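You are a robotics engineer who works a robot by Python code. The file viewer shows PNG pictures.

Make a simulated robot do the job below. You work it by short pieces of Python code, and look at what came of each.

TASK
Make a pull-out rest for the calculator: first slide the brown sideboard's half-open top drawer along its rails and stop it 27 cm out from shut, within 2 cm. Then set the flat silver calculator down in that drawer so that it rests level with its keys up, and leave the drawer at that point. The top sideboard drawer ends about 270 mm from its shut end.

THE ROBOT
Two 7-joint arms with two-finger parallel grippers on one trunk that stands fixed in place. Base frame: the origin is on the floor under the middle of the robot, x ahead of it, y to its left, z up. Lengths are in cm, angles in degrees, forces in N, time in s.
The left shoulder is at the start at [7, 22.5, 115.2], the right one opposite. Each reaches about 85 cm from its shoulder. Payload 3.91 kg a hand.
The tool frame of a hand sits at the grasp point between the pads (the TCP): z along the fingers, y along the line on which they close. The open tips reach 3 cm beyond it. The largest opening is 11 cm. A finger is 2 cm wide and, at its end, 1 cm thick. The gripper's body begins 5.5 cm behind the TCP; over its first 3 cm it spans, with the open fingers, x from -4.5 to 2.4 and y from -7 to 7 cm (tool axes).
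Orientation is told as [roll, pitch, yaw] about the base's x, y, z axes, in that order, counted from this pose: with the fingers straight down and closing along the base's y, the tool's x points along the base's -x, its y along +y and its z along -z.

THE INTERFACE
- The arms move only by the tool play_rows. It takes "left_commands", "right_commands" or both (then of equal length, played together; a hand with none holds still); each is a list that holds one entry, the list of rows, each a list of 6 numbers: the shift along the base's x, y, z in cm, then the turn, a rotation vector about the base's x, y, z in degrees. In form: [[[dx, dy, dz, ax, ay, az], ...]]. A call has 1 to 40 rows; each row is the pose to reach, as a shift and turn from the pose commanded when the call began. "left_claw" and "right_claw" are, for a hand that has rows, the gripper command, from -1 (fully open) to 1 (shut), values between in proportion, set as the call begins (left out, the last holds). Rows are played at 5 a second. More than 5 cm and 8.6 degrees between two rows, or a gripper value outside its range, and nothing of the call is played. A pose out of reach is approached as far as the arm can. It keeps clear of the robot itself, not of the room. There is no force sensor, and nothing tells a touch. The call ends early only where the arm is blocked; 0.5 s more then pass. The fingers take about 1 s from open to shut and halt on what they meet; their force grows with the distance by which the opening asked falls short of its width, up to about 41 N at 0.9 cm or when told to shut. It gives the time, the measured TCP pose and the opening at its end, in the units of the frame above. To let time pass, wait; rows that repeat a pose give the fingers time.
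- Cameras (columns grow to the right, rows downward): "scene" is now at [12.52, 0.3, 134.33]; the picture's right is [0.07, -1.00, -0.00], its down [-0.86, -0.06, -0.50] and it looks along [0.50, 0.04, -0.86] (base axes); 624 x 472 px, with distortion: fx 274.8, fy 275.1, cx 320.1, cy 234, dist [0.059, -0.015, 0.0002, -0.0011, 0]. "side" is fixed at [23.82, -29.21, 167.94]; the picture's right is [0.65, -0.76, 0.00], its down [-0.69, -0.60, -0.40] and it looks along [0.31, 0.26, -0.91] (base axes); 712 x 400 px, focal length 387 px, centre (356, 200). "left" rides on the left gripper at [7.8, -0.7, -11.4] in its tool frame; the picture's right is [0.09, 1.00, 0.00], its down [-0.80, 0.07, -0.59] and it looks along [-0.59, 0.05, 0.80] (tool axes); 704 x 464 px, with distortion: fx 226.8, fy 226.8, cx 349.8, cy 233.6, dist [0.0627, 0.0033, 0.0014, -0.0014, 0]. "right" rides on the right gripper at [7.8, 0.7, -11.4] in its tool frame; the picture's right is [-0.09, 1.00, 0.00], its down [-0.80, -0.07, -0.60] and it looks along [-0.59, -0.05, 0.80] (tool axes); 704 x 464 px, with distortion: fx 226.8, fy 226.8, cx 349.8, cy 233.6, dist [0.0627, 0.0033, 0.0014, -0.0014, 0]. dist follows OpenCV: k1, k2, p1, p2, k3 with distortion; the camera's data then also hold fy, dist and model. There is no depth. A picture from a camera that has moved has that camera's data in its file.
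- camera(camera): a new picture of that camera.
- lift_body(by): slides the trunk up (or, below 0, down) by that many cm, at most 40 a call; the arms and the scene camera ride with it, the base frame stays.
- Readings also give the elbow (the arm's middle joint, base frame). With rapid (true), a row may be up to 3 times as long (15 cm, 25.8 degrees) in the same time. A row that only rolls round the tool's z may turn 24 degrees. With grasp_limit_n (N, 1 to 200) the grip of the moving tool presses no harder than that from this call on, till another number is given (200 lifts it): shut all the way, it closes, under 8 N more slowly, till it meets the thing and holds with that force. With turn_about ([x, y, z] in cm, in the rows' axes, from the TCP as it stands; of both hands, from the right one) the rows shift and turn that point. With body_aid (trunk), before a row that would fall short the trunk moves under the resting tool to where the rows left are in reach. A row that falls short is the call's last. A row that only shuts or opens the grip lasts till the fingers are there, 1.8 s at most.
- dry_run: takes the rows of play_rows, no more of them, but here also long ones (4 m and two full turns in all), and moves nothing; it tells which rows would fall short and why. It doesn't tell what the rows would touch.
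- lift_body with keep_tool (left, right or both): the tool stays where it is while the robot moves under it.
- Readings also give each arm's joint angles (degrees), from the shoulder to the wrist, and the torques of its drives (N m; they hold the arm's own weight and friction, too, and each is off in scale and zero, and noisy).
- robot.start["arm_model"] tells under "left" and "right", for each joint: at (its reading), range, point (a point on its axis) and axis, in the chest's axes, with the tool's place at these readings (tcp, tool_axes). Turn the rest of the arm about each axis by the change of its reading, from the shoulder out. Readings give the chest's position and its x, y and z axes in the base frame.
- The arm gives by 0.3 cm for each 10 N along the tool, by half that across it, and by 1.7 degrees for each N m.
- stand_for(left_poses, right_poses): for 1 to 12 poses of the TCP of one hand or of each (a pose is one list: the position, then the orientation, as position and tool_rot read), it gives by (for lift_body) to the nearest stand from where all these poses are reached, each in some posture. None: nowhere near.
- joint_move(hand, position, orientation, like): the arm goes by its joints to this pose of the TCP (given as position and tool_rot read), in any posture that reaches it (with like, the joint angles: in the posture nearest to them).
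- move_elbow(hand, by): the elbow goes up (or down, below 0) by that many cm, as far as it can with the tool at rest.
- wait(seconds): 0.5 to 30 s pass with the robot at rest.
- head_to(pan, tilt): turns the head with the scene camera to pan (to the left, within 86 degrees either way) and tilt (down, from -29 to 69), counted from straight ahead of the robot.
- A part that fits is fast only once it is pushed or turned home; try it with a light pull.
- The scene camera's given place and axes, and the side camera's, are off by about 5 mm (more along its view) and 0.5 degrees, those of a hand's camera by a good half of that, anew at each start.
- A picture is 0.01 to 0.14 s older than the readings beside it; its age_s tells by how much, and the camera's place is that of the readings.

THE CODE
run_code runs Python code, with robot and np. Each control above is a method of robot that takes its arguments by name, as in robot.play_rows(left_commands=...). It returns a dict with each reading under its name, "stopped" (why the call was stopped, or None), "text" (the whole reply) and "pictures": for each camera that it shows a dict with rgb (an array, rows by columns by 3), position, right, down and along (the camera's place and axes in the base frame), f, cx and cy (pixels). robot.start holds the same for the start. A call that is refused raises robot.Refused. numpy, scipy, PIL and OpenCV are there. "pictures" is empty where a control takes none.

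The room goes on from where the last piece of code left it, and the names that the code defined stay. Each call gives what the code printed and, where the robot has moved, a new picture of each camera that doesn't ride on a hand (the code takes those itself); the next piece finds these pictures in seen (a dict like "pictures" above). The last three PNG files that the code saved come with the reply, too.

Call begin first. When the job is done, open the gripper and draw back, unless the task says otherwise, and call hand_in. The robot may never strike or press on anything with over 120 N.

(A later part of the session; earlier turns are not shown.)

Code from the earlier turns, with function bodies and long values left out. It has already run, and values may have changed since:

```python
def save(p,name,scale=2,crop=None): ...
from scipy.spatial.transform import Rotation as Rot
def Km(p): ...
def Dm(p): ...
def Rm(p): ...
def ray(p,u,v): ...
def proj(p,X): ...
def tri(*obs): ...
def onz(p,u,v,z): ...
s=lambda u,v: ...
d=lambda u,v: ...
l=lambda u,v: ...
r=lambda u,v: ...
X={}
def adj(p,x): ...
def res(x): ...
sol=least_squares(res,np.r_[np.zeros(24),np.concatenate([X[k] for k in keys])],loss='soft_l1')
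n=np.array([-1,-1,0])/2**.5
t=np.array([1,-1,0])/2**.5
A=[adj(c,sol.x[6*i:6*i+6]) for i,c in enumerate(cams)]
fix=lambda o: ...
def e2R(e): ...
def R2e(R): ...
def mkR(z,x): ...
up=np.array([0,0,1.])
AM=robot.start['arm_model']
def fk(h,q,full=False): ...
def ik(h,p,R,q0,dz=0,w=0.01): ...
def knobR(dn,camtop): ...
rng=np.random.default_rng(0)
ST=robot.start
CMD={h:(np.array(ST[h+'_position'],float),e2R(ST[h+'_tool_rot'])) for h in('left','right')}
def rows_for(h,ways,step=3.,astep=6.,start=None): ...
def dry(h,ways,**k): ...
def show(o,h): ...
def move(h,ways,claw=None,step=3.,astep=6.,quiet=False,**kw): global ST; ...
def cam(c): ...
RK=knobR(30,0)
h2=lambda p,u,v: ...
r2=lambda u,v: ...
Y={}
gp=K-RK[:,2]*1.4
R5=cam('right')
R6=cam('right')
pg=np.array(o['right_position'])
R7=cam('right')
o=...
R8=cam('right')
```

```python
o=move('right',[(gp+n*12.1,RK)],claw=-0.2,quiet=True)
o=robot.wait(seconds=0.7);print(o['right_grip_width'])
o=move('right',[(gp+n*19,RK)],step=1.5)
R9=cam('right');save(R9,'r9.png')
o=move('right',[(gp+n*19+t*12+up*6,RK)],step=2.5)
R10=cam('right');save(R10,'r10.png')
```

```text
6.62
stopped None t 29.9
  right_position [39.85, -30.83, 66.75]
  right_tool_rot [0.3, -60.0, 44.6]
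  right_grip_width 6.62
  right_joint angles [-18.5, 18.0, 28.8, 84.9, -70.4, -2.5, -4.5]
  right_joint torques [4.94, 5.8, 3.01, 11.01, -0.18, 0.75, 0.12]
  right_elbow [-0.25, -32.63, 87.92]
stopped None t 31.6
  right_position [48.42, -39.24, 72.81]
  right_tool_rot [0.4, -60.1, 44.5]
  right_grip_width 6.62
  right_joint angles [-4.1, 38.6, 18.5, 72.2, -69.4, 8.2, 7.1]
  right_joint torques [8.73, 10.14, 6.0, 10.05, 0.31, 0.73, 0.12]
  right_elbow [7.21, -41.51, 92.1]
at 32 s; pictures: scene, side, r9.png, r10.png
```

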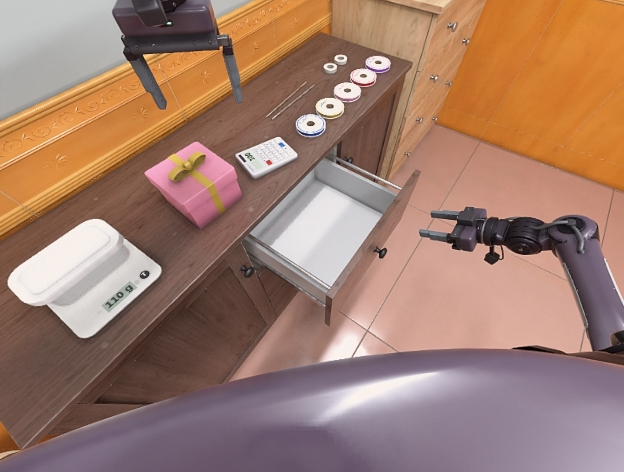

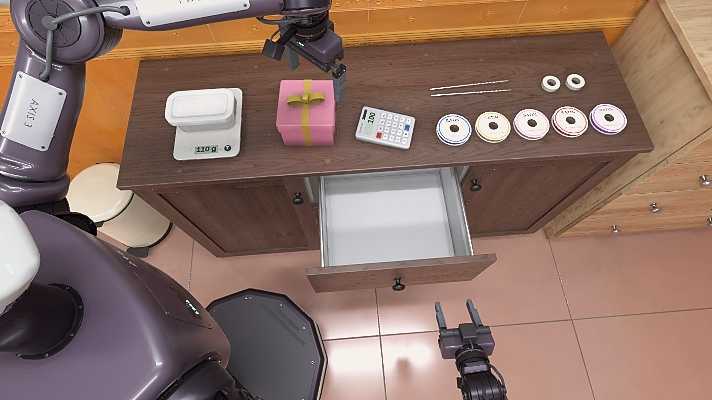

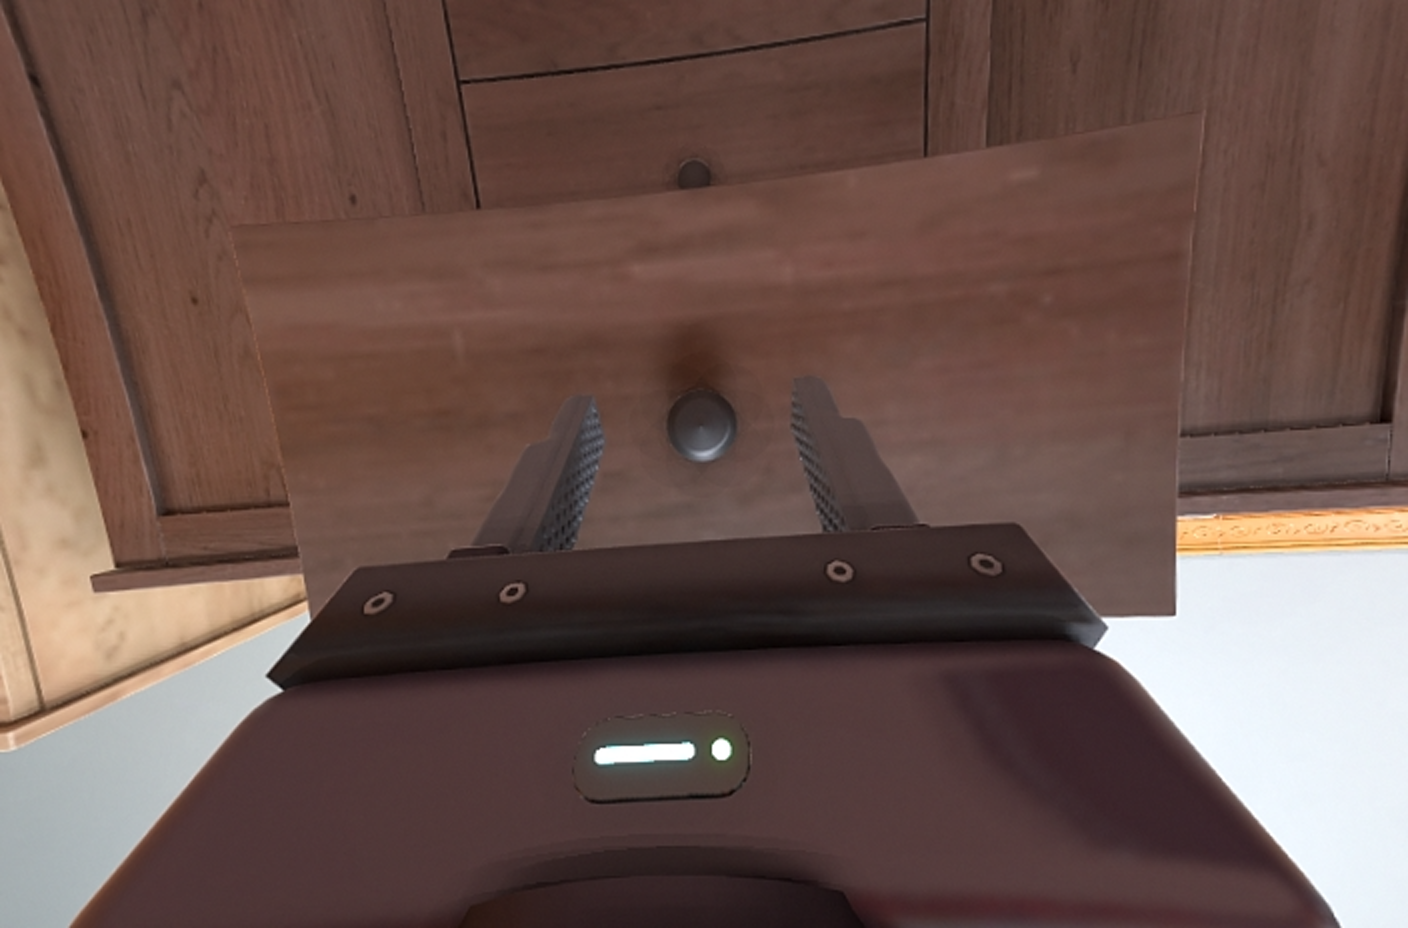

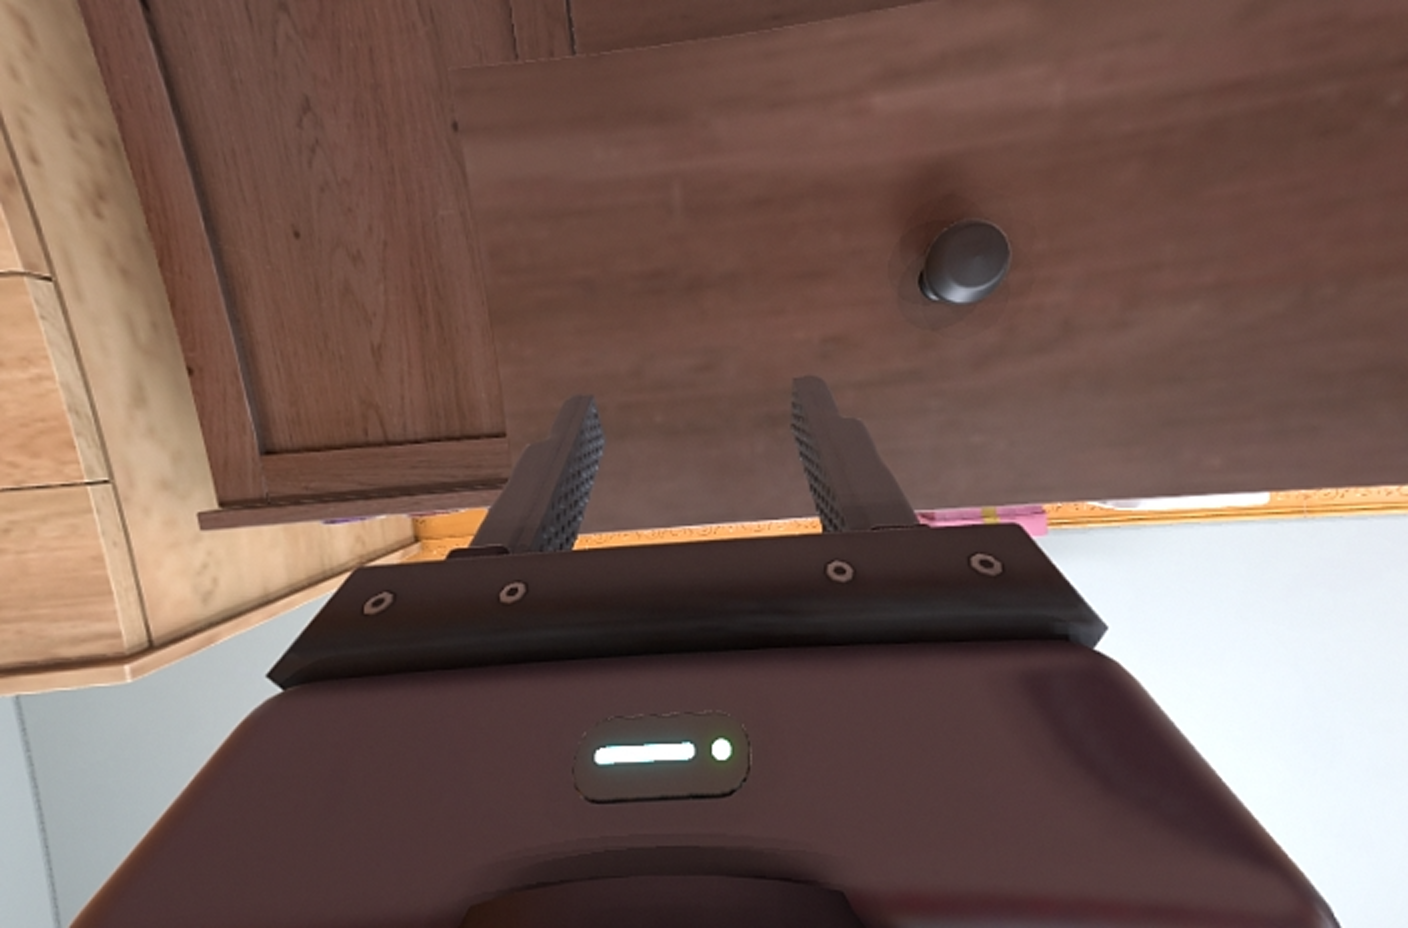

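```python
for k,o in {'knob':[h2(R9,702,426),h2(R10,968,262)],'fBR':[h2(R9,232,226),h2(R10,451,69)]}.items():
    Z,e=tri(*o);print(k,Z,round(Z@n,2),round(Z@t,2),e)
S3=seen['scene'];D3=seen['side'];L1=cam('left')
save(S3,'s.png',5,(225,125,435,335));save(D3,'d.png',5,(290,150,510,305));save(L1,'l.png',3,(0,0,420,290))
```

```text
knob [ 45.63 -25.24  65.98] -14.42 50.11 [[-0.2, -0.3], [0.2, 0.3]]
fBR [ 63.77 -39.42  54.37] -17.21 72.97 [[-0.6, -0.5], [0.5, 0.6]]
at 32 s; pictures: s.png, d.png, l.png
```

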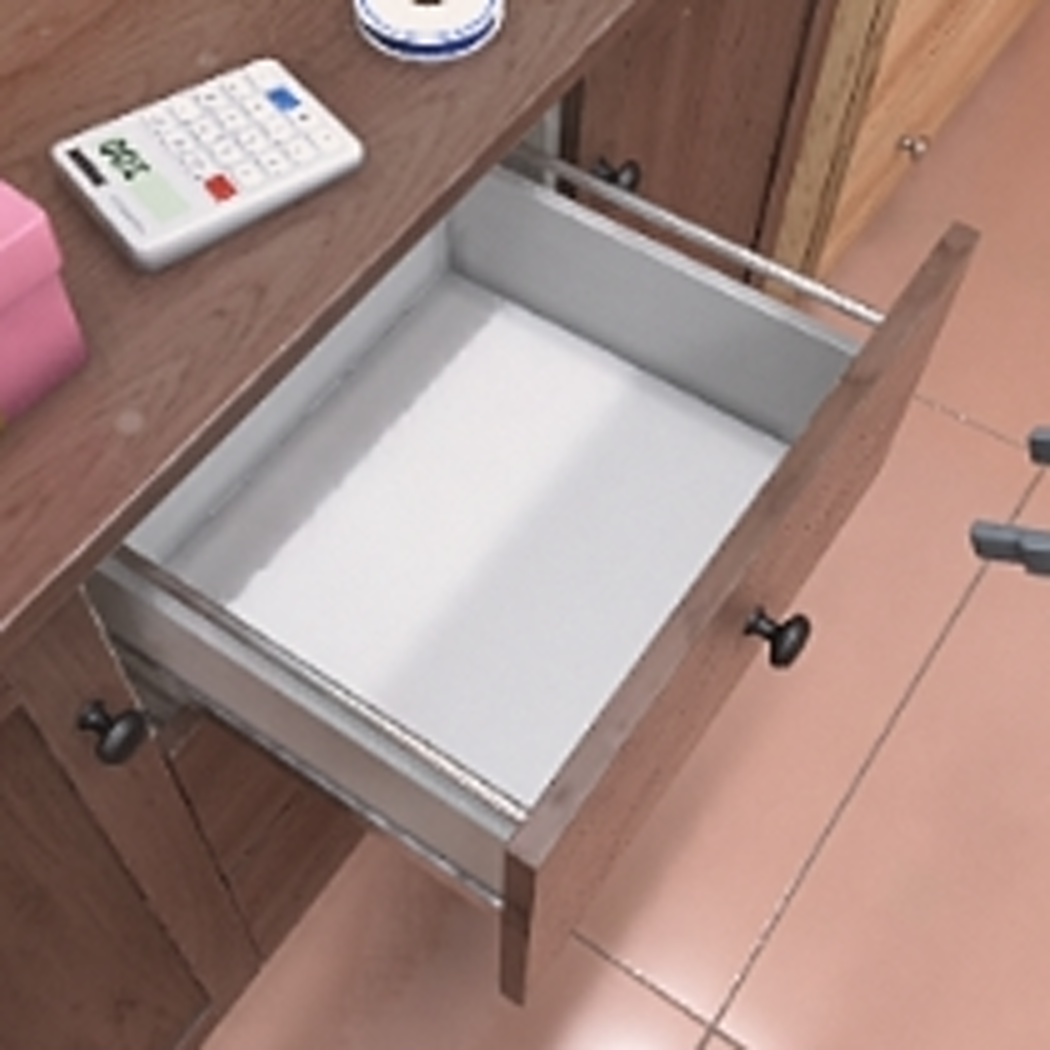

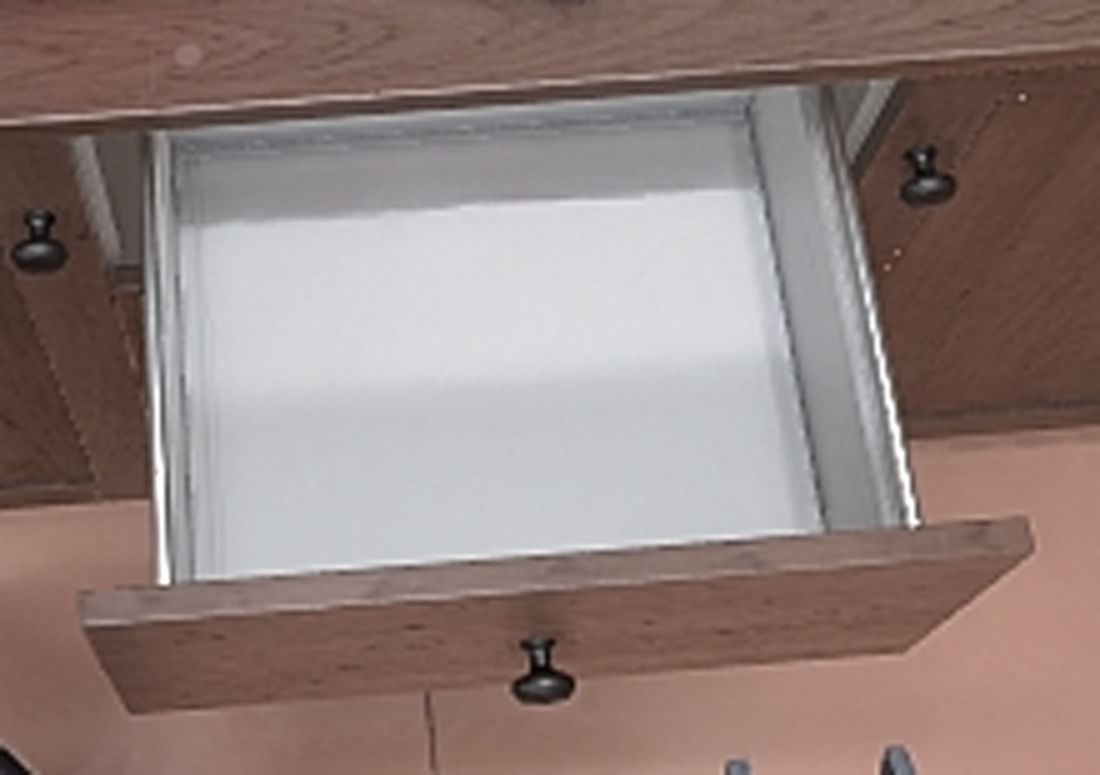

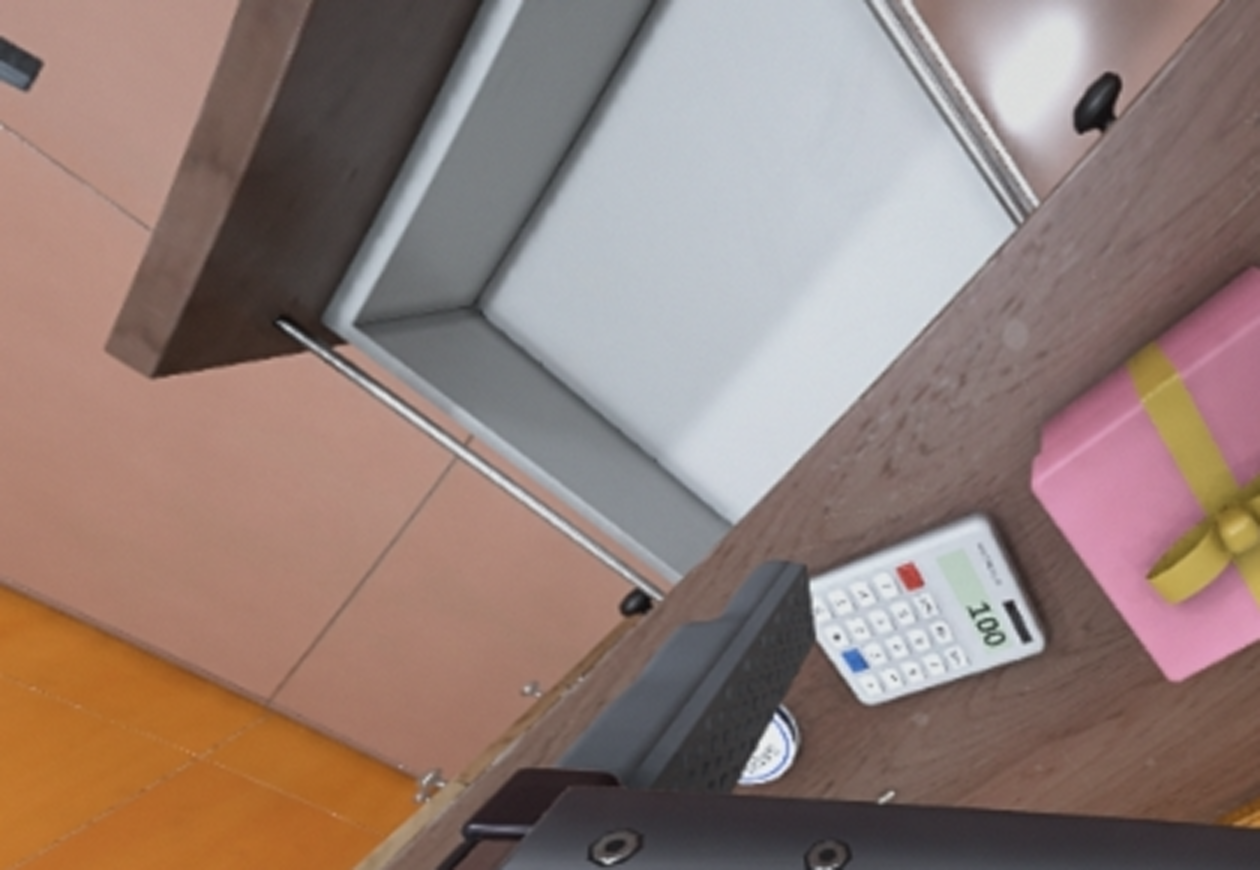

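```python
Dg=A[1];Sg=A[0];Lg=A[2];Rg=A[3]
def dd(u,v,z): 
    Z=onz(Dg,*d(u,v)[1:],z);return Z,round(Z@n,1),round(Z@t,1)
print('box bottom',dd(72,327,80),dd(317,328,80))
for nm,ob in {'lid FR':[s(176,236),d(324,226),l(976,645)],'lid BR':[s(52,116),l(1163,908)],'bow':[s(8,195),d(177,92),l(1252,700)]}.items():
    Z,e=tri(*map(fix,ob));print(nm,Z,Z@n,Z@t,e)
print('edge',dd(0,482,80),dd(1140,400,80))
S3g=adj(S3,sol.x[:6]);L1g=adj(L1,sol.x[12:18])
Z,e=tri((S3g,225+449/5-.4,125+270/5-.4),(Dg,290+748/5,150+120/5));print('floor back right',Z,Z@n,Z@t,e)
o_,d_=ray(L1g,478/3-.33,307/3-.33)
for z in (55,56,57,58):
    Z=o_+d_*(z-o_[2])/d_[2];print(z,Z@n,Z@t)
C=(X['c_TL']+X['c_TR']+X['c_BL']+X['c_BR'])/4;print(C)
a_=np.radians(-62.1);cl=np.array([np.cos(a_),np.sin(a_),0]);cw=np.cross(up,cl)
for th in (0,10,20,30,40,50):
  for flip in (1,-1):
    z=cl*np.sin(np.radians(th))-up*np.cos(np.radians(th));R=mkR(z,-cl*flip)
    p=np.r_[C[:2],80.3]-z*3+up*np.sin(np.radians(th))
    print(th,flip,p,robot.stand_for(left_poses=[list(p)+list(R2e(R))])['text'], robot.stand_for(right_poses=[list(p)+list(R2e(R))])['text'])
```

```text
box bottom (array([52.77, 20.56, 80.  ]), np.float64(-51.8), np.float64(22.8)) (array([61.12, 10.62, 80.  ]), np.float64(-50.7), np.float64(35.7))
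lid FR [61.37  9.91 89.78] -50.40340409471818 36.39394506925681 [[0.1, 0.5], [-0.8, -0.1], [-0.9, 1.3]]
lid BR [71.65 18.82 89.64] -63.97580711597067 37.355707142548184 [[0.4, 0.0], [0.6, -0.0]]
bow [61.51 19.24 92.08] -57.095262544397094 29.88605656003954 [[-0.2, 0.1], [-0.3, 0.0], [-0.8, 0.4]]
edge (array([43.81, 16.88, 80.  ]), np.float64(-42.9), np.float64(19.0)) (array([ 85.58, -24.93,  80.  ]), np.float64(-42.9), np.float64(78.1))
floor back right [ 85.57 -11.83  56.73] -52.14564896485919 68.87085594199603 [[0.9, 0.7], [-0.3, -1.3]]
55 -19.794703718482 69.89804279369099
56 -20.14005744911787 69.27662654050587
57 -20.485411179753747 68.65521028732076
58 -20.830764910389618 68.03379403413565
[73.99  3.21 81.48]
0 1 [73.99  3.21 83.3 ] by: None by: None
0 -1 [73.99  3.21 83.3 ] by: None by: None
10 1 [73.74  3.67 83.43] by: None by: None
10 -1 [73.74  3.67 83.43] by: None by: None
20 1 [73.51  4.12 83.46] by: None by: None
20 -1 [73.51  4.12 83.46] by: None by: None
30 1 [73.28  4.54 83.4 ] by: -10.0 by: None
30 -1 [73.28  4.54 83.4 ] by: -10.0 by: None
40 1 [73.08  4.92 83.24] by: -10.0 by: None
40 -1 [73.08  4.92 83.24] by: -10.0 by: None
50 1 [72.91  5.24 82.99] by: -20.0 by: None
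50 -1 [72.91  5.24 82.99] by: -20.0 by: None
at 32 s; pictures: scene, side
```

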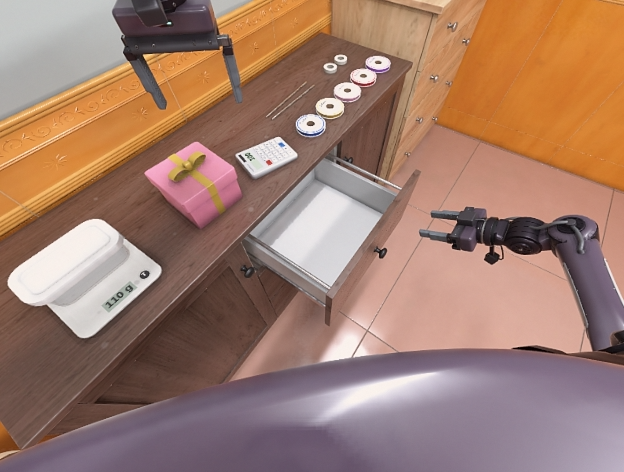

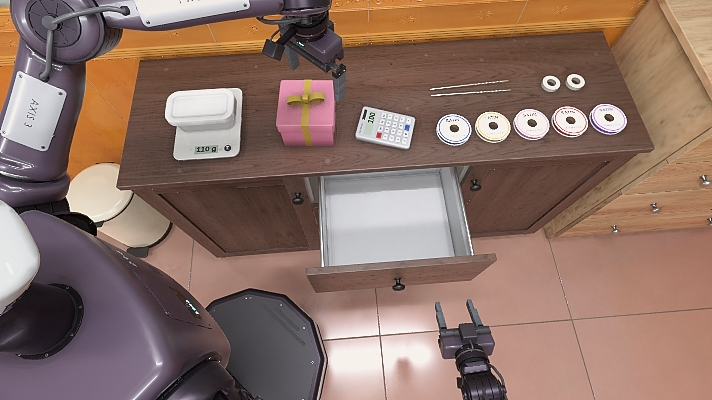

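```python
qL=np.array(ST['left_joint angles']);rgL=np.array(AM['left']['range'])
def graspR(th,c=cl): 
    z=c*np.sin(np.radians(th))-up*np.cos(np.radians(th));return mkR(z,c)
import time;t0=time.time()
for th in (25,30,35):
  R=graspR(th);p=np.r_[C[:2],80.3]-R[:,2]*3+up*np.sin(np.radians(th))
  for dz in (-8,-14):
    out=[]
    for i in range(5):
        q,e,pts=ik('left',p,R,qL if i==0 else rng.uniform(rgL[:,0],rgL[:,1]),dz,w=0.002)
        out.append((round(e,2),q.round().tolist(),pts[3].round().tolist(),pts[4].round().tolist()))
    print(th,dz)
    for a in sorted(out)[:4]:print('   ',a)
print(time.time()-t0)
save(S3,'s.png',5,(410,180,600,290));save(D3,'d.png',6,(230,0,380,120));save(D3,'d2.png',6,(410,290,530,400))
```

```text
25 -8
    (np.float64(0.01), [81.0, -5.0, 2.0, 5.0, -47.0, -65.0, 168.0], [37.0, 20.0, 105.0], [65.0, 17.0, 101.0])
    (np.float64(0.01), [89.0, -12.0, -138.0, 5.0, -46.0, 59.0, -102.0], [36.0, 15.0, 105.0], [64.0, 9.0, 105.0])
    (np.float64(1.78), [93.0, -9.0, 144.0, 13.0, 66.0, 28.0, 12.0], [37.0, 19.0, 107.0], [65.0, 17.0, 105.0])
    (np.float64(26.26), [89.0, -20.0, 144.0, 5.0, -81.0, 112.0, -126.0], [36.0, 13.0, 105.0], [62.0, 4.0, 104.0])
25 -14
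    (np.float64(0.01), [102.0, -4.0, -137.0, 25.0, -41.0, 56.0, -92.0], [36.0, 19.0, 106.0], [63.0, 10.0, 105.0])
    (np.float64(0.01), [104.0, -3.0, -139.0, 30.0, -35.0, 56.0, -86.0], [36.0, 20.0, 107.0], [63.0, 10.0, 104.0])
    (np.float64(0.01), [104.0, -3.0, -138.0, 28.0, -37.0, 56.0, -88.0], [36.0, 20.0, 107.0], [63.0, 10.0, 104.0])
    (np.float64(0.25), [86.0, -6.0, 8.0, 5.0, -47.0, -72.0, 169.0], [37.0, 20.0, 101.0], [65.0, 17.0, 100.0])
30 -8
    (np.float64(0.01), [70.0, -6.0, 11.0, 23.0, -50.0, -72.0, 169.0], [36.0, 20.0, 99.0], [64.0, 19.0, 98.0])
    (np.float64(0.01), [86.0, -15.0, 54.0, 6.0, 57.0, -56.0, 62.0], [36.0, 16.0, 106.0], [64.0, 10.0, 105.0])
    (np.float64(0.01), [102.0, 3.0, -144.0, 41.0, -14.0, 47.0, -73.0], [37.0, 23.0, 112.0], [62.0, 14.0, 103.0])
    (np.float64(37.24), [167.0, 144.0, 144.0, 131.0, 13.0, -47.0, 169.0], [3.0, 39.0, 83.0], [22.0, 18.0, 84.0])
30 -14
    (np.float64(0.0), [72.0, -10.0, 19.0, 30.0, -49.0, -84.0, 167.0], [36.0, 18.0, 94.0], [64.0, 18.0, 97.0])
    (np.float64(0.95), [85.0, -4.0, 9.0, 5.0, -49.0, -69.0, 169.0], [37.0, 21.0, 101.0], [65.0, 19.0, 99.0])
    (np.float64(1.1), [98.0, -8.0, 144.0, 13.0, 71.0, 25.0, 15.0], [37.0, 20.0, 104.0], [65.0, 19.0, 104.0])
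    (np.float64(1.1), [98.0, -8.0, 144.0, 13.0, 71.0, 25.0, 15.0], [37.0, 20.0, 104.0], [65.0, 19.0, 104.0])
35 -8
    (np.float64(0.0), [59.0, -20.0, 25.0, 46.0, 4.0, -85.0, 112.0], [32.0, 13.0, 94.0], [61.0, 14.0, 98.0])
    (np.float64(0.0), [101.0, 8.0, -135.0, 45.0, -19.0, 42.0, -81.0], [37.0, 25.0, 112.0], [62.0, 15.0, 103.0])
    (np.float64(0.0), [103.0, 7.0, -144.0, 46.0, -7.0, 43.0, -70.0], [36.0, 25.0, 112.0], [62.0, 16.0, 102.0])
    (np.float64(0.01), [66.0, -6.0, 15.0, 29.0, -53.0, -71.0, 169.0], [35.0, 20.0, 97.0], [64.0, 20.0, 97.0])
35 -14
    (np.float64(0.0), [64.0, -17.0, 26.0, 46.0, -24.0, -90.0, 140.0], [34.0, 15.0, 90.0], [62.0, 16.0, 96.0])
    (np.float64(0.01), [69.0, -10.0, 23.0, 34.0, -54.0, -82.0, 169.0], [35.0, 18.0, 92.0], [64.0, 20.0, 96.0])
    (np.float64(1.56), [84.0, -3.0, 11.0, 5.0, -52.0, -64.0, 169.0], [37.0, 22.0, 100.0], [65.0, 20.0, 98.0])
    (np.float64(1.56), [84.0, -3.0, 11.0, 5.0, -52.0, -64.0, 169.0], [37.0, 22.0, 100.0], [65.0, 20.0, 98.0])
2.3261992931365967
at 32 s; pictures: s.png, d.png, d2.png
```

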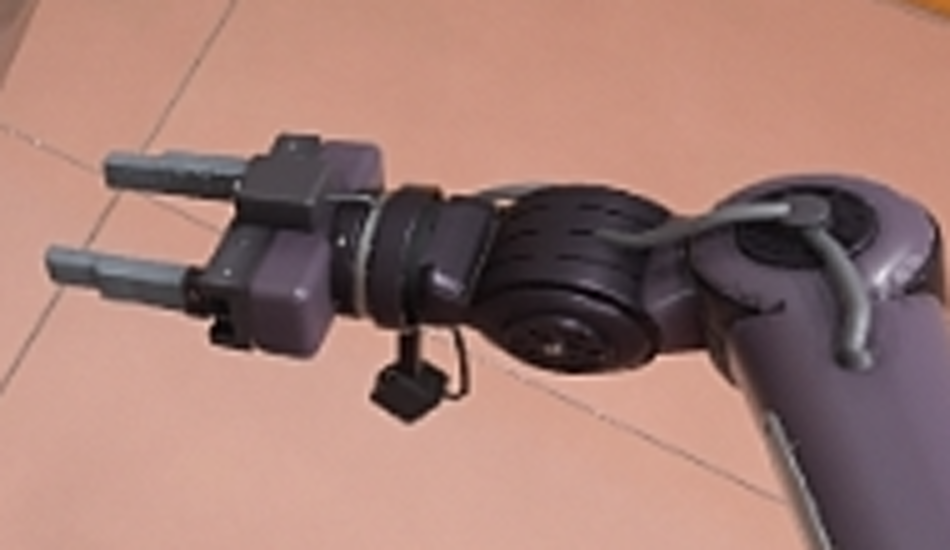

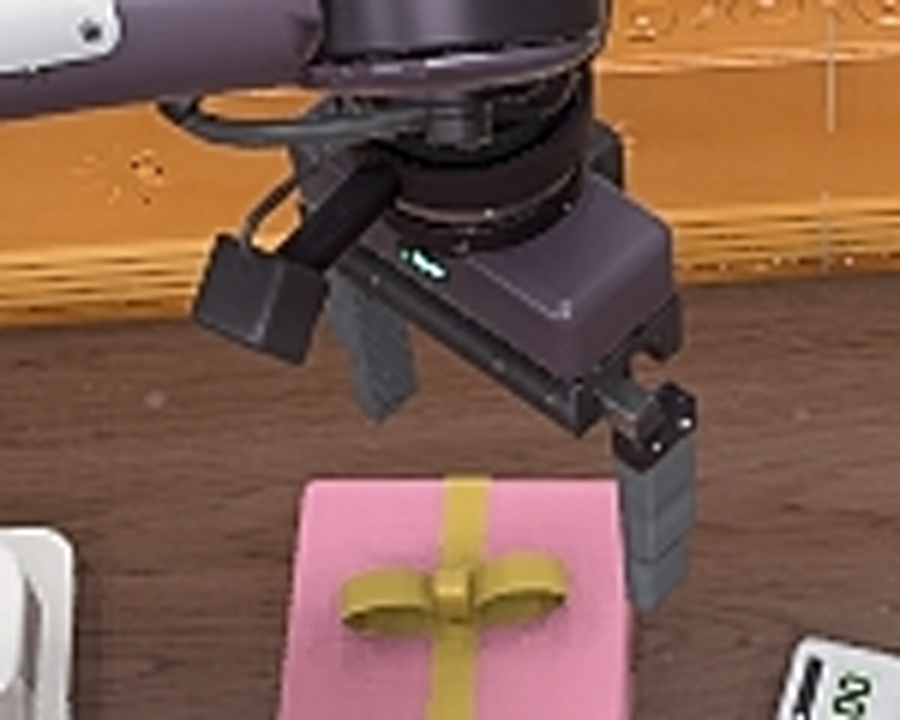

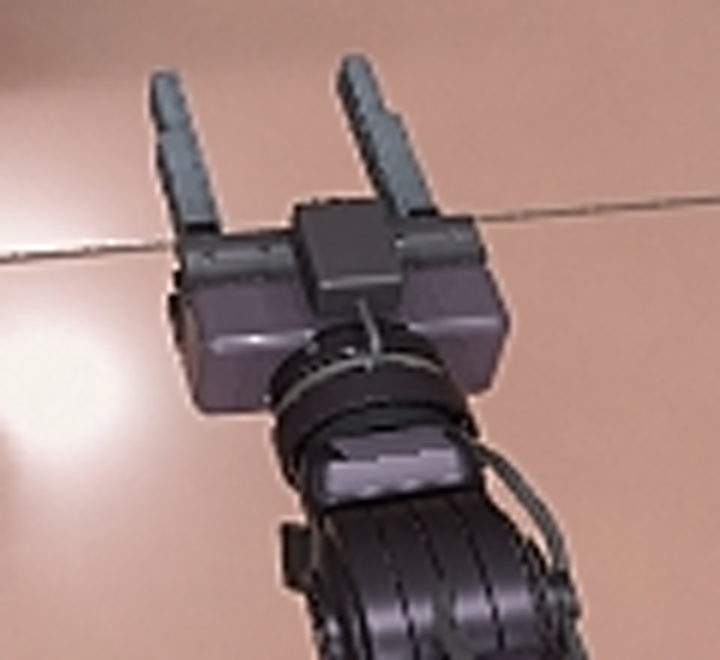

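```python
def Rz(a): return Rot.from_euler('z',a,degrees=True).as_matrix()
pr=CMD['right'][0]
RV=e2R([0,0,60])
ways=[(pr+n*4+up*18,RK),(np.array([48,-42,108.]),RV)]
dry('right',ways)
pl=CMD['left'][0]
RG=graspR(30);print(R2e(RG))
dry('left',[(pl,e2R([0,0,-120])),(pl,e2R([0,0,-242])),(np.array([66,3,100.]),RG)],astep=8)
```

```text
18 every row is in reach
[  0.   30.  117.9]
36 left hand would fall short: row 23, 24, 25, 26, 27, 28, 29, 30, 31, 32, 33, 34, 35, 36 (row 23: joint 5, 7 at its end (1 is at the shoulder); short by 0.1 cm and 138.0 degrees; another posture of the arm reaches the last pose; with body_aid the robot looks for a place from which the rows are in reach)
at 32 s; pictures: scene, side
```

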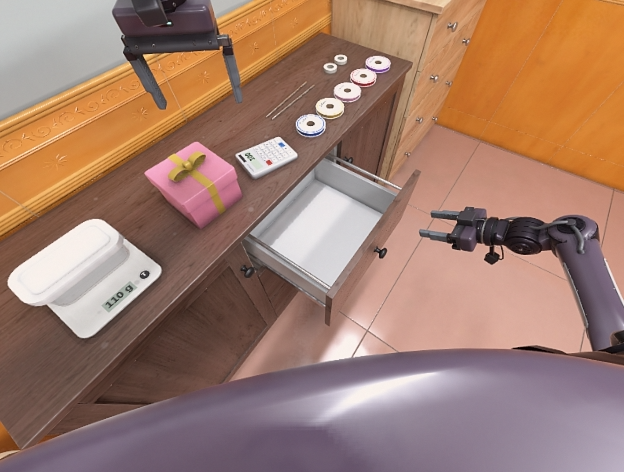

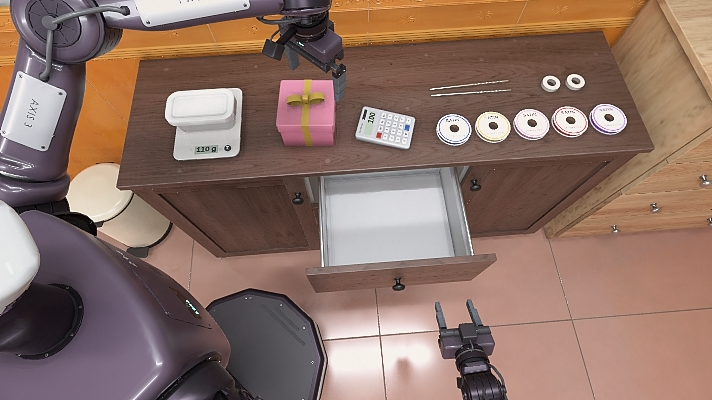

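```python
o=move('right',ways,claw=-1,grasp_limit_n=30)
RA=cam('right');save(RA,'ra.png')
dry('left',[(pl,e2R([0,0,-120]))],astep=8)
o=move('left',[(pl,e2R([0,0,-120]))],astep=8)
dry('left',[(pl,e2R([0,0,-242])),(np.array([66,3,100.]),RG)],astep=8)
```

```text
stopped None t 36.3
  right_position [47.95, -41.83, 107.94]
  right_tool_rot [-0.4, -0.1, 60.1]
  right_grip_width 10.99
  right_joint angles [-21.4, 139.1, 17.1, 89.8, -75.7, 44.5, 53.0]
  right_joint torques [15.89, 7.2, 6.06, -6.56, -0.19, -0.02, 0.13]
  right_elbow [17.4, -41.54, 136.02]
15 every row is in reach
stopped None t 40.4
  left_position [58.24, 10.73, 109.96]
  left_tool_rot [-0.4, 0.0, -119.8]
  left_grip_width 11.0
  left_joint angles [138.1, 1.4, -143.3, 67.3, -64.7, 62.9, 26.5]
  left_joint torques [18.29, 4.08, 3.6, -6.57, 0.29, 0.11, -0.03]
  left_elbow [28.04, 22.21, 136.38]
21 every row is in reach
at 40 s; pictures: scene, side, ra.png
```

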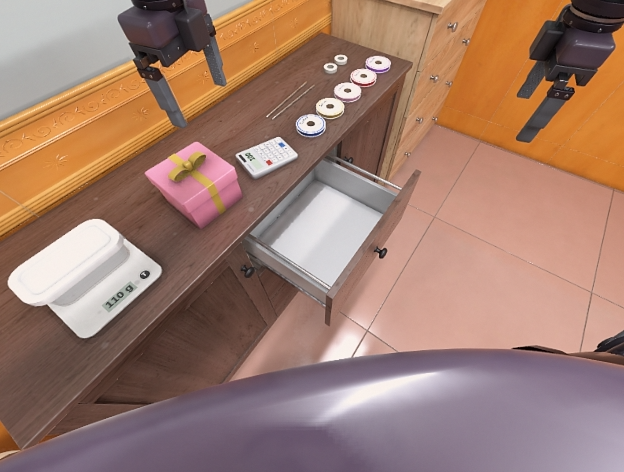

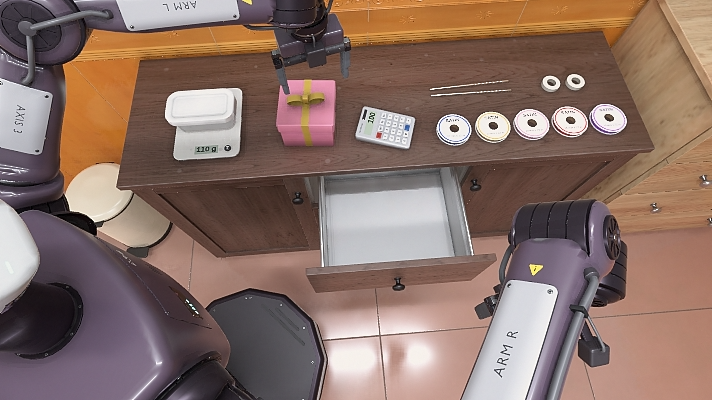

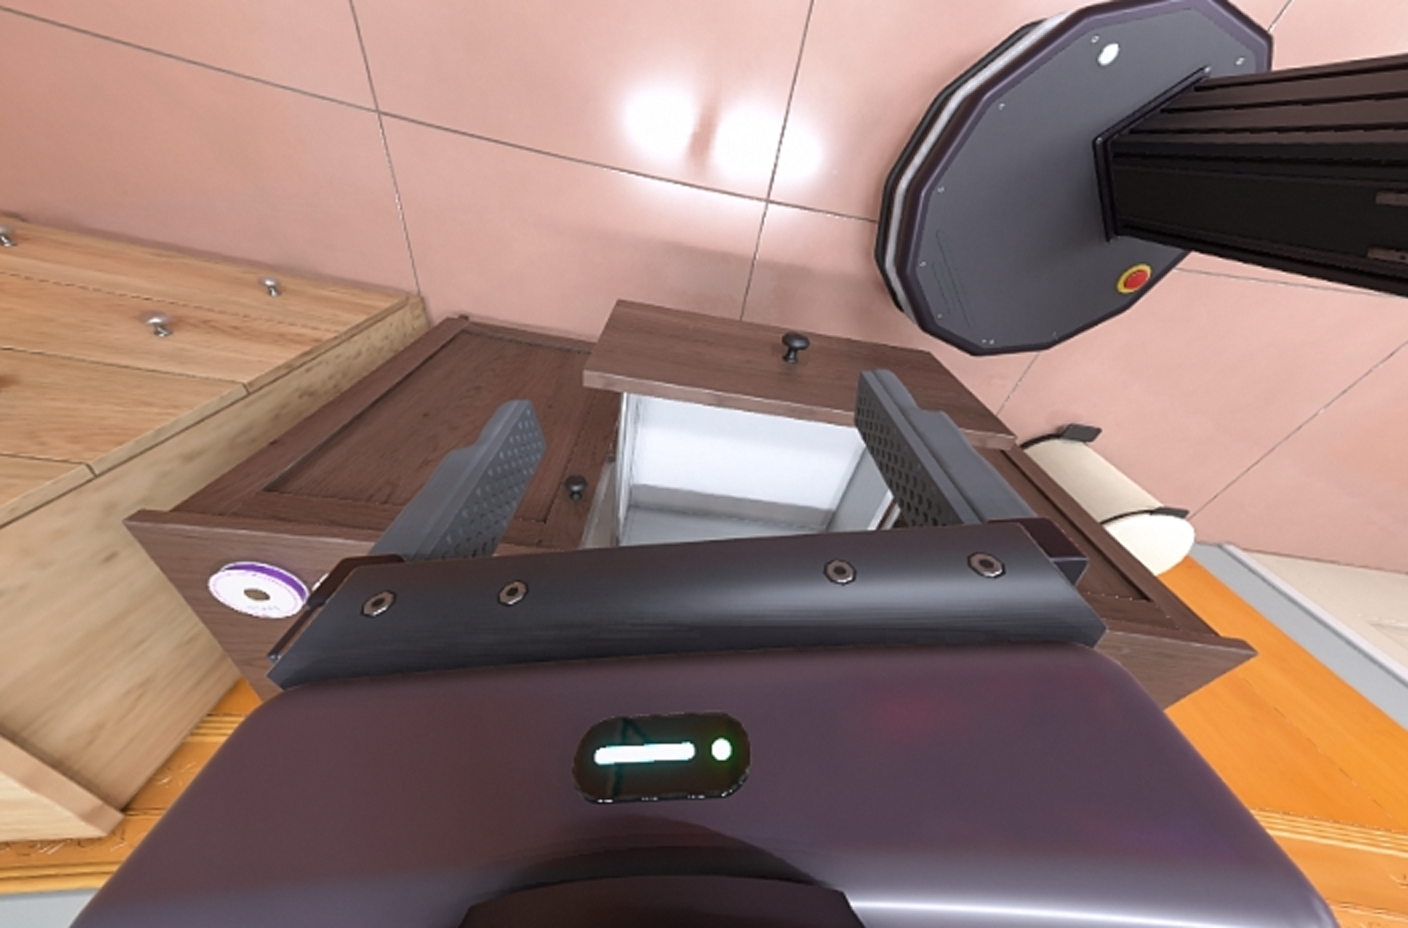

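```python
o=move('left',[(pl,e2R([0,0,-242])),(np.array([66,3,100.]),RG)],astep=8)
LA=cam('left');save(LA,'la.png')
o=move('left',[(np.array([55,-10,98.]),RG)])
LB=cam('left');save(LB,'lb.png')
```

```text
stopped None t 45.1
  left_position [65.88, 3.18, 100.14]
  left_tool_rot [0.0, 29.6, 117.9]
  left_grip_width 11.0
  left_joint angles [114.3, 18.6, -119.3, 69.5, -44.1, 31.5, -86.7]
  left_joint torques [21.64, 2.61, 8.51, -3.77, 1.35, -0.08, 0.05]
  left_elbow [33.58, 30.6, 126.29]
stopped None t 47.4
  left_position [55.04, -9.97, 97.89]
  left_tool_rot [0.0, 29.7, 118.0]
  left_grip_width 11.0
  left_joint angles [112.8, 12.0, -109.9, 87.3, -46.1, 13.8, -68.2]
  left_joint torques [18.5, 3.55, 8.63, -3.68, 1.33, -0.08, -0.08]
  left_elbow [34.58, 26.65, 125.9]
at 47 s; pictures: scene, side, la.png, lb.png
```

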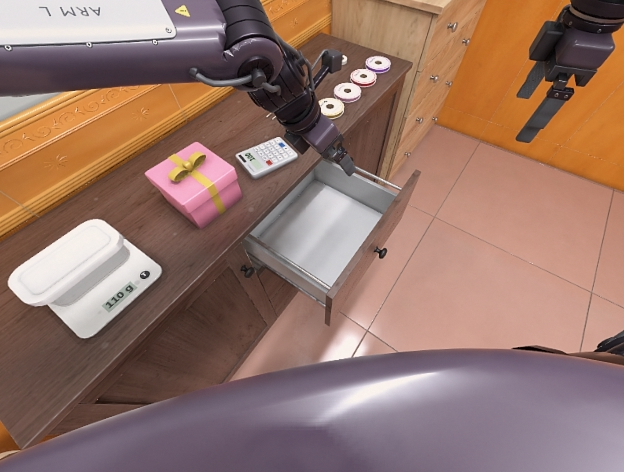

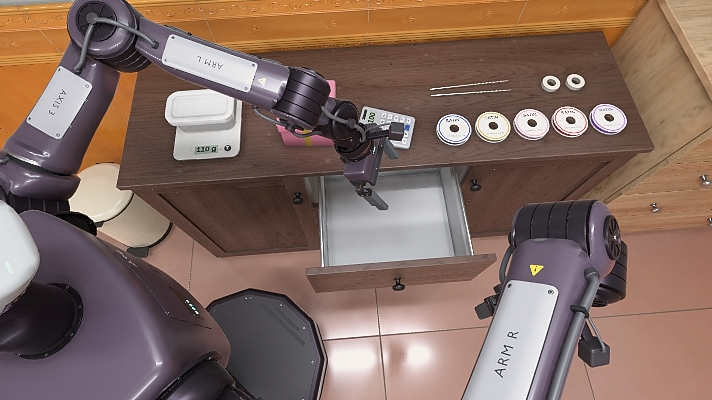

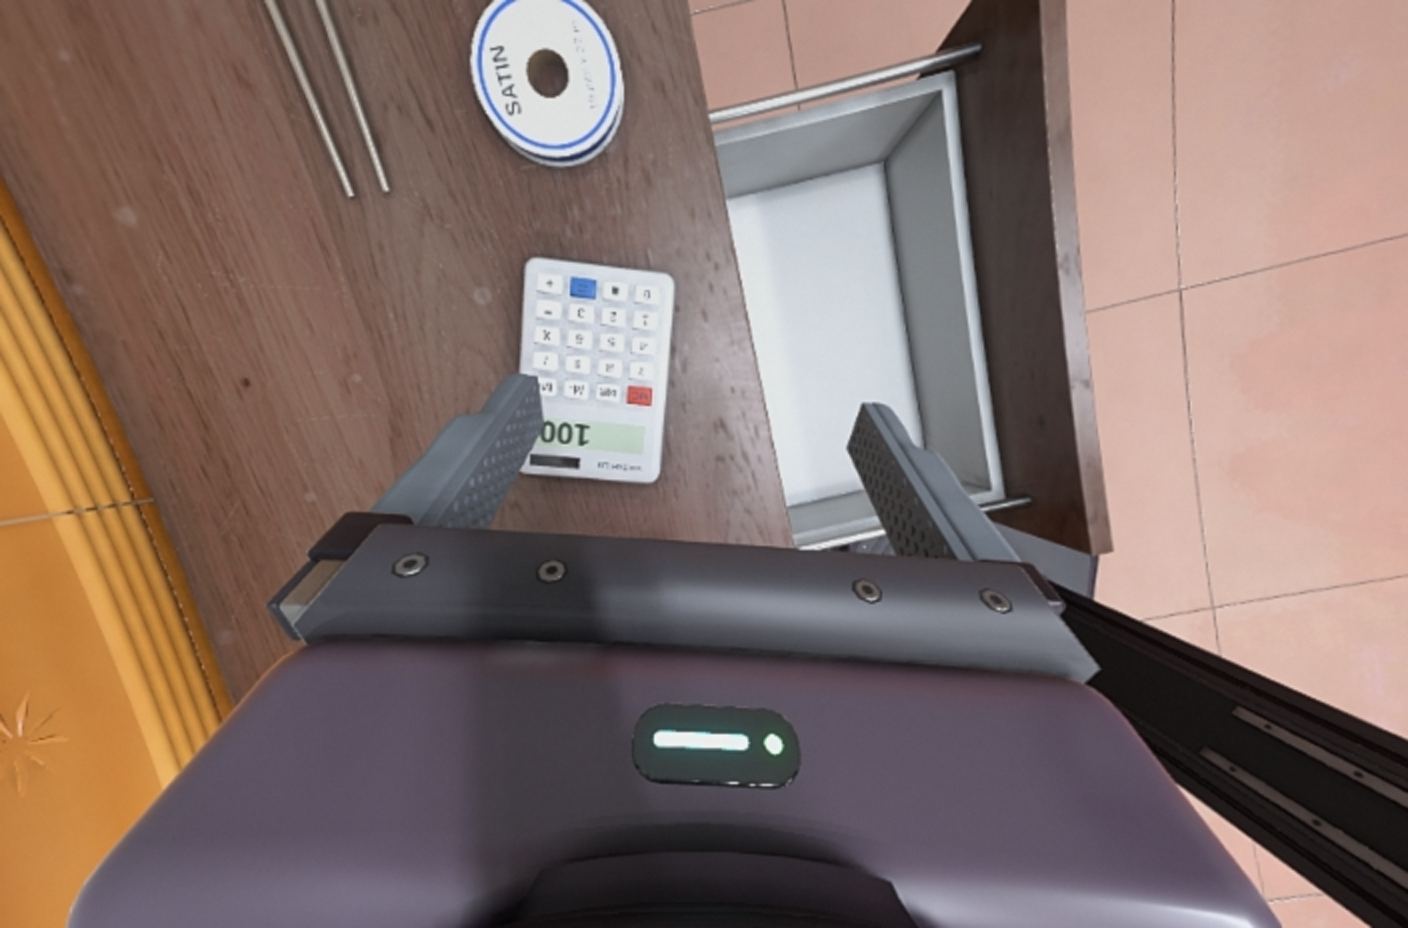

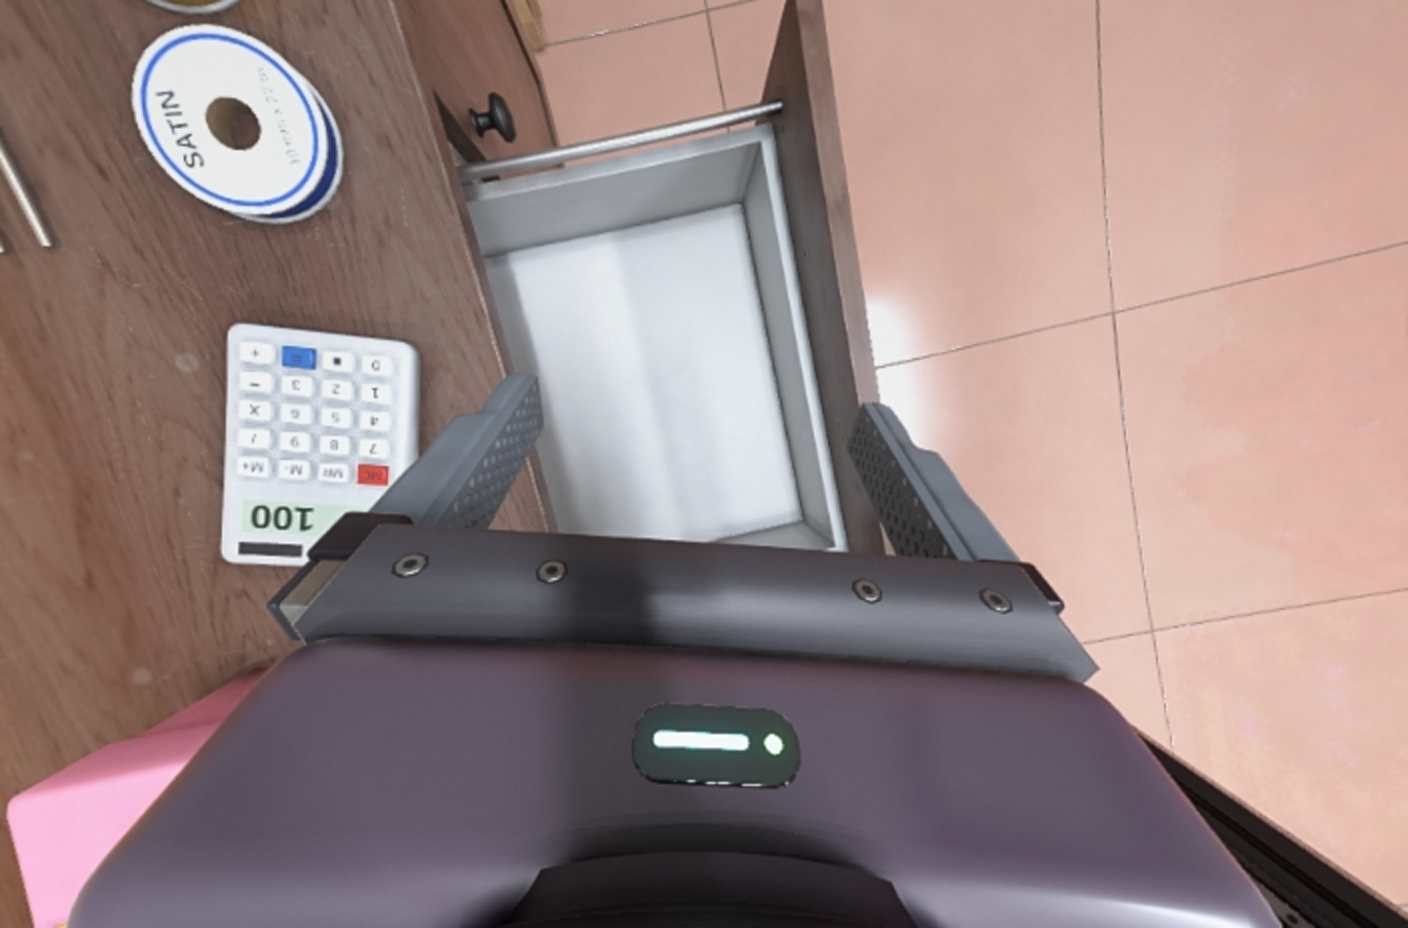

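```python
l3=lambda u,v:(L1,u/3-.33,v/3-.33)
G={'red':[h2(LA,639,396),h2(LB,372,475),l3(909,576)],
'blue':[h2(LA,583,288),h2(LB,298,357),l3(855,661)],
'solar':[h2(LA,555,462),h2(LB,270,550),l3(1018,621)],
'spot2':[h2(LA,482,296),h2(LB,186,363),l3(921,719)],
'floorFR':[h2(LA,885,161),h2(LB,742,203),l3(478,307)],
'floorFR2':[h2(LA,885,161),h2(LB,742,203)],
'wallFR':[h2(LA,942,84),h2(LB,762,139),l3(356,325)],
'railR':[h2(LA,979,48),h2(LB,781,106),l3(279,321)],
}
for k,o in G.items():
    Y[k],e=tri(*o);print(k,Y[k],round(Y[k]@n,2),round(Y[k]@t,2),e)
Z=onz(*h2(LB,805,519),56.7);print('floorFL',Z,Z@n,Z@t)
Z=onz(*h2(LA,1030,501),Y['railR'][2]);print('railL',Z,Z@n,Z@t)
o=robot.lift_body(by=-8,keep_tool='both');print(o['text']);ST=o
```

```text
red [70.12  2.95 82.05] -51.67 47.5 [[0.2, -1.1], [-2.5, -0.0], [0.4, -1.5]]
blue [77.01 -1.07 81.63] -53.69 55.21 [[-0.4, -1.3], [-3.0, -0.3], [0.1, -1.7]]
solar [72.6   9.88 82.26] -58.32 44.35 [[-0.2, -0.9], [-3.0, 0.3], [0.2, -1.5]]
spot2 [82.8   3.03 80.19] -60.7 56.41 [[-0.7, -1.1], [-3.7, -0.5], [0.1, -1.7]]
floorFR [ 62.49 -33.22  58.46] -20.69 67.68 [[-0.6, -0.0], [-1.6, 0.2], [-2.3, -2.2]]
floorFR2 [ 62.31 -33.8   57.66] -20.16 67.96 [[-0.0, 0.0], [0.0, -0.0]]
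wallFR [ 62.63 -34.12  68.5 ] -20.16 68.41 [[-0.6, 0.7], [-1.9, -0.4], [-2.7, -2.2]]
railR [ 62.05 -34.58  72.48] -19.42 68.33 [[0.6, -0.9], [-2.2, -0.4], [-1.4, -2.4]]
floorFL [35.84 -7.88 56.7 ] -19.775420268444822 30.91332064301783
railL [35.25 -7.85 72.48] -19.371146142260244 30.473641135581566
time_s: 48.9
left_position: [54.99, -9.99, 97.91]
left_tool_rot: [0.0, 29.7, 118.0]
left_grip_width: 11.0
left_joint angles: [118.8, 12.0, -107.3, 85.8, -50.0, 20.0, -67.1]
left_joint torques: [18.36, 4.47, 8.8, -4.08, 1.21, -0.14, 0.04]
left_elbow: [33.12, 26.93, 123.15]
right_position: [47.91, -41.88, 107.96]
right_tool_rot: [-0.1, -0.2, 60.0]
right_grip_width: 10.99
right_joint angles: [-19.7, 146.2, 15.5, 81.9, -82.3, 53.1, 44.3]
right_joint torques: [15.04, 7.47, 4.93, -7.98, -0.18, 0.12, 0.06]
right_elbow: [17.32, -38.6, 132.35]
right hand out of reach, approached as far as the arm can: row 1
trunk travel left (down, up): [-58.7, 35.3]
chest position: [0.5, -0.16, 109.11]
chest axes: [[1.0, 0.0, -0.0042], [0.0, 1.0, 0.0016], [0.0042, -0.0016, 1.0]]
head pan, tilt: [-10.0, 58.1]
at 49 s; pictures: scene, side
```

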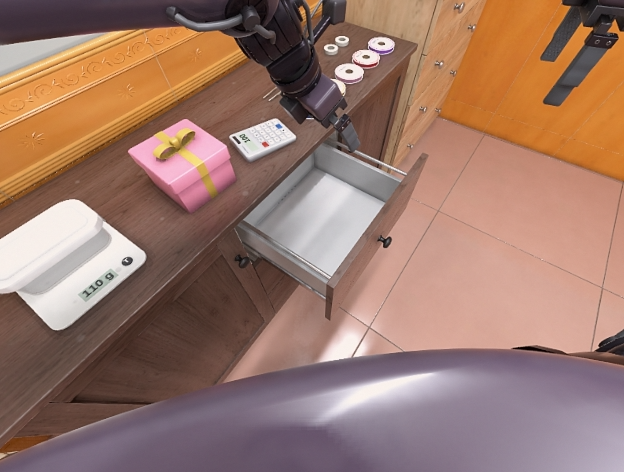

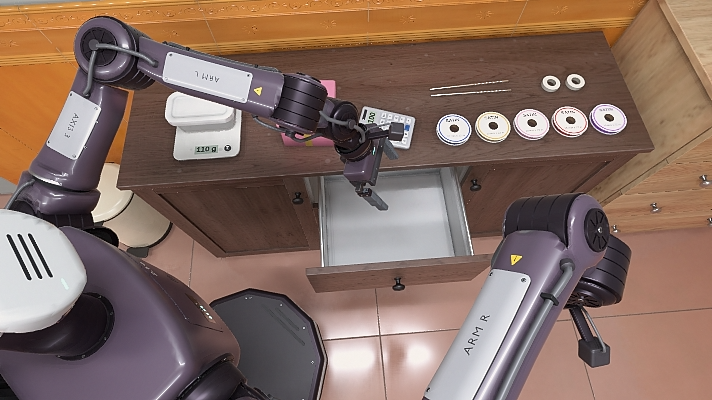

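```python
o=robot.lift_body(by=-3,keep_tool='left');ST=o;print(o['chest position'],o['left_position'],o['right_position'])
CMD['right']=(np.array(o['right_position']),e2R(o['right_tool_rot']))
pgr=np.r_[C[:2],80.3]-RG[:,2]*3+up*0.5;print(pgr)
hov=pgr+up*7
dry('left',[(np.array([68,1,96.]),RG),(hov,RG),(pgr,RG),(pgr+up*8,RG)])
o=move('left',[(np.array([68,1,96.]),RG),(hov+up*3,RG)],step=2.5)
LC=cam('left');save(LC,'lc.png');oC=o
```

```text
[0.5, -0.13, 106.31] [54.9, -9.89, 97.9] [47.88, -41.73, 104.84]
[73.28  4.54 83.4 ]
15 every row is in reach
stopped None t 53.2
  left_position [73.16, 4.66, 93.29]
  left_tool_rot [0.0, 29.7, 117.9]
  left_grip_width 11.0
  left_joint angles [109.5, 4.0, -127.6, 37.5, -43.8, 49.9, -93.8]
  left_joint torques [23.41, 2.38, 5.61, -4.82, 1.06, -0.01, -0.03]
  left_elbow [35.76, 23.02, 115.26]
at 53 s; pictures: scene, side, lc.png
```

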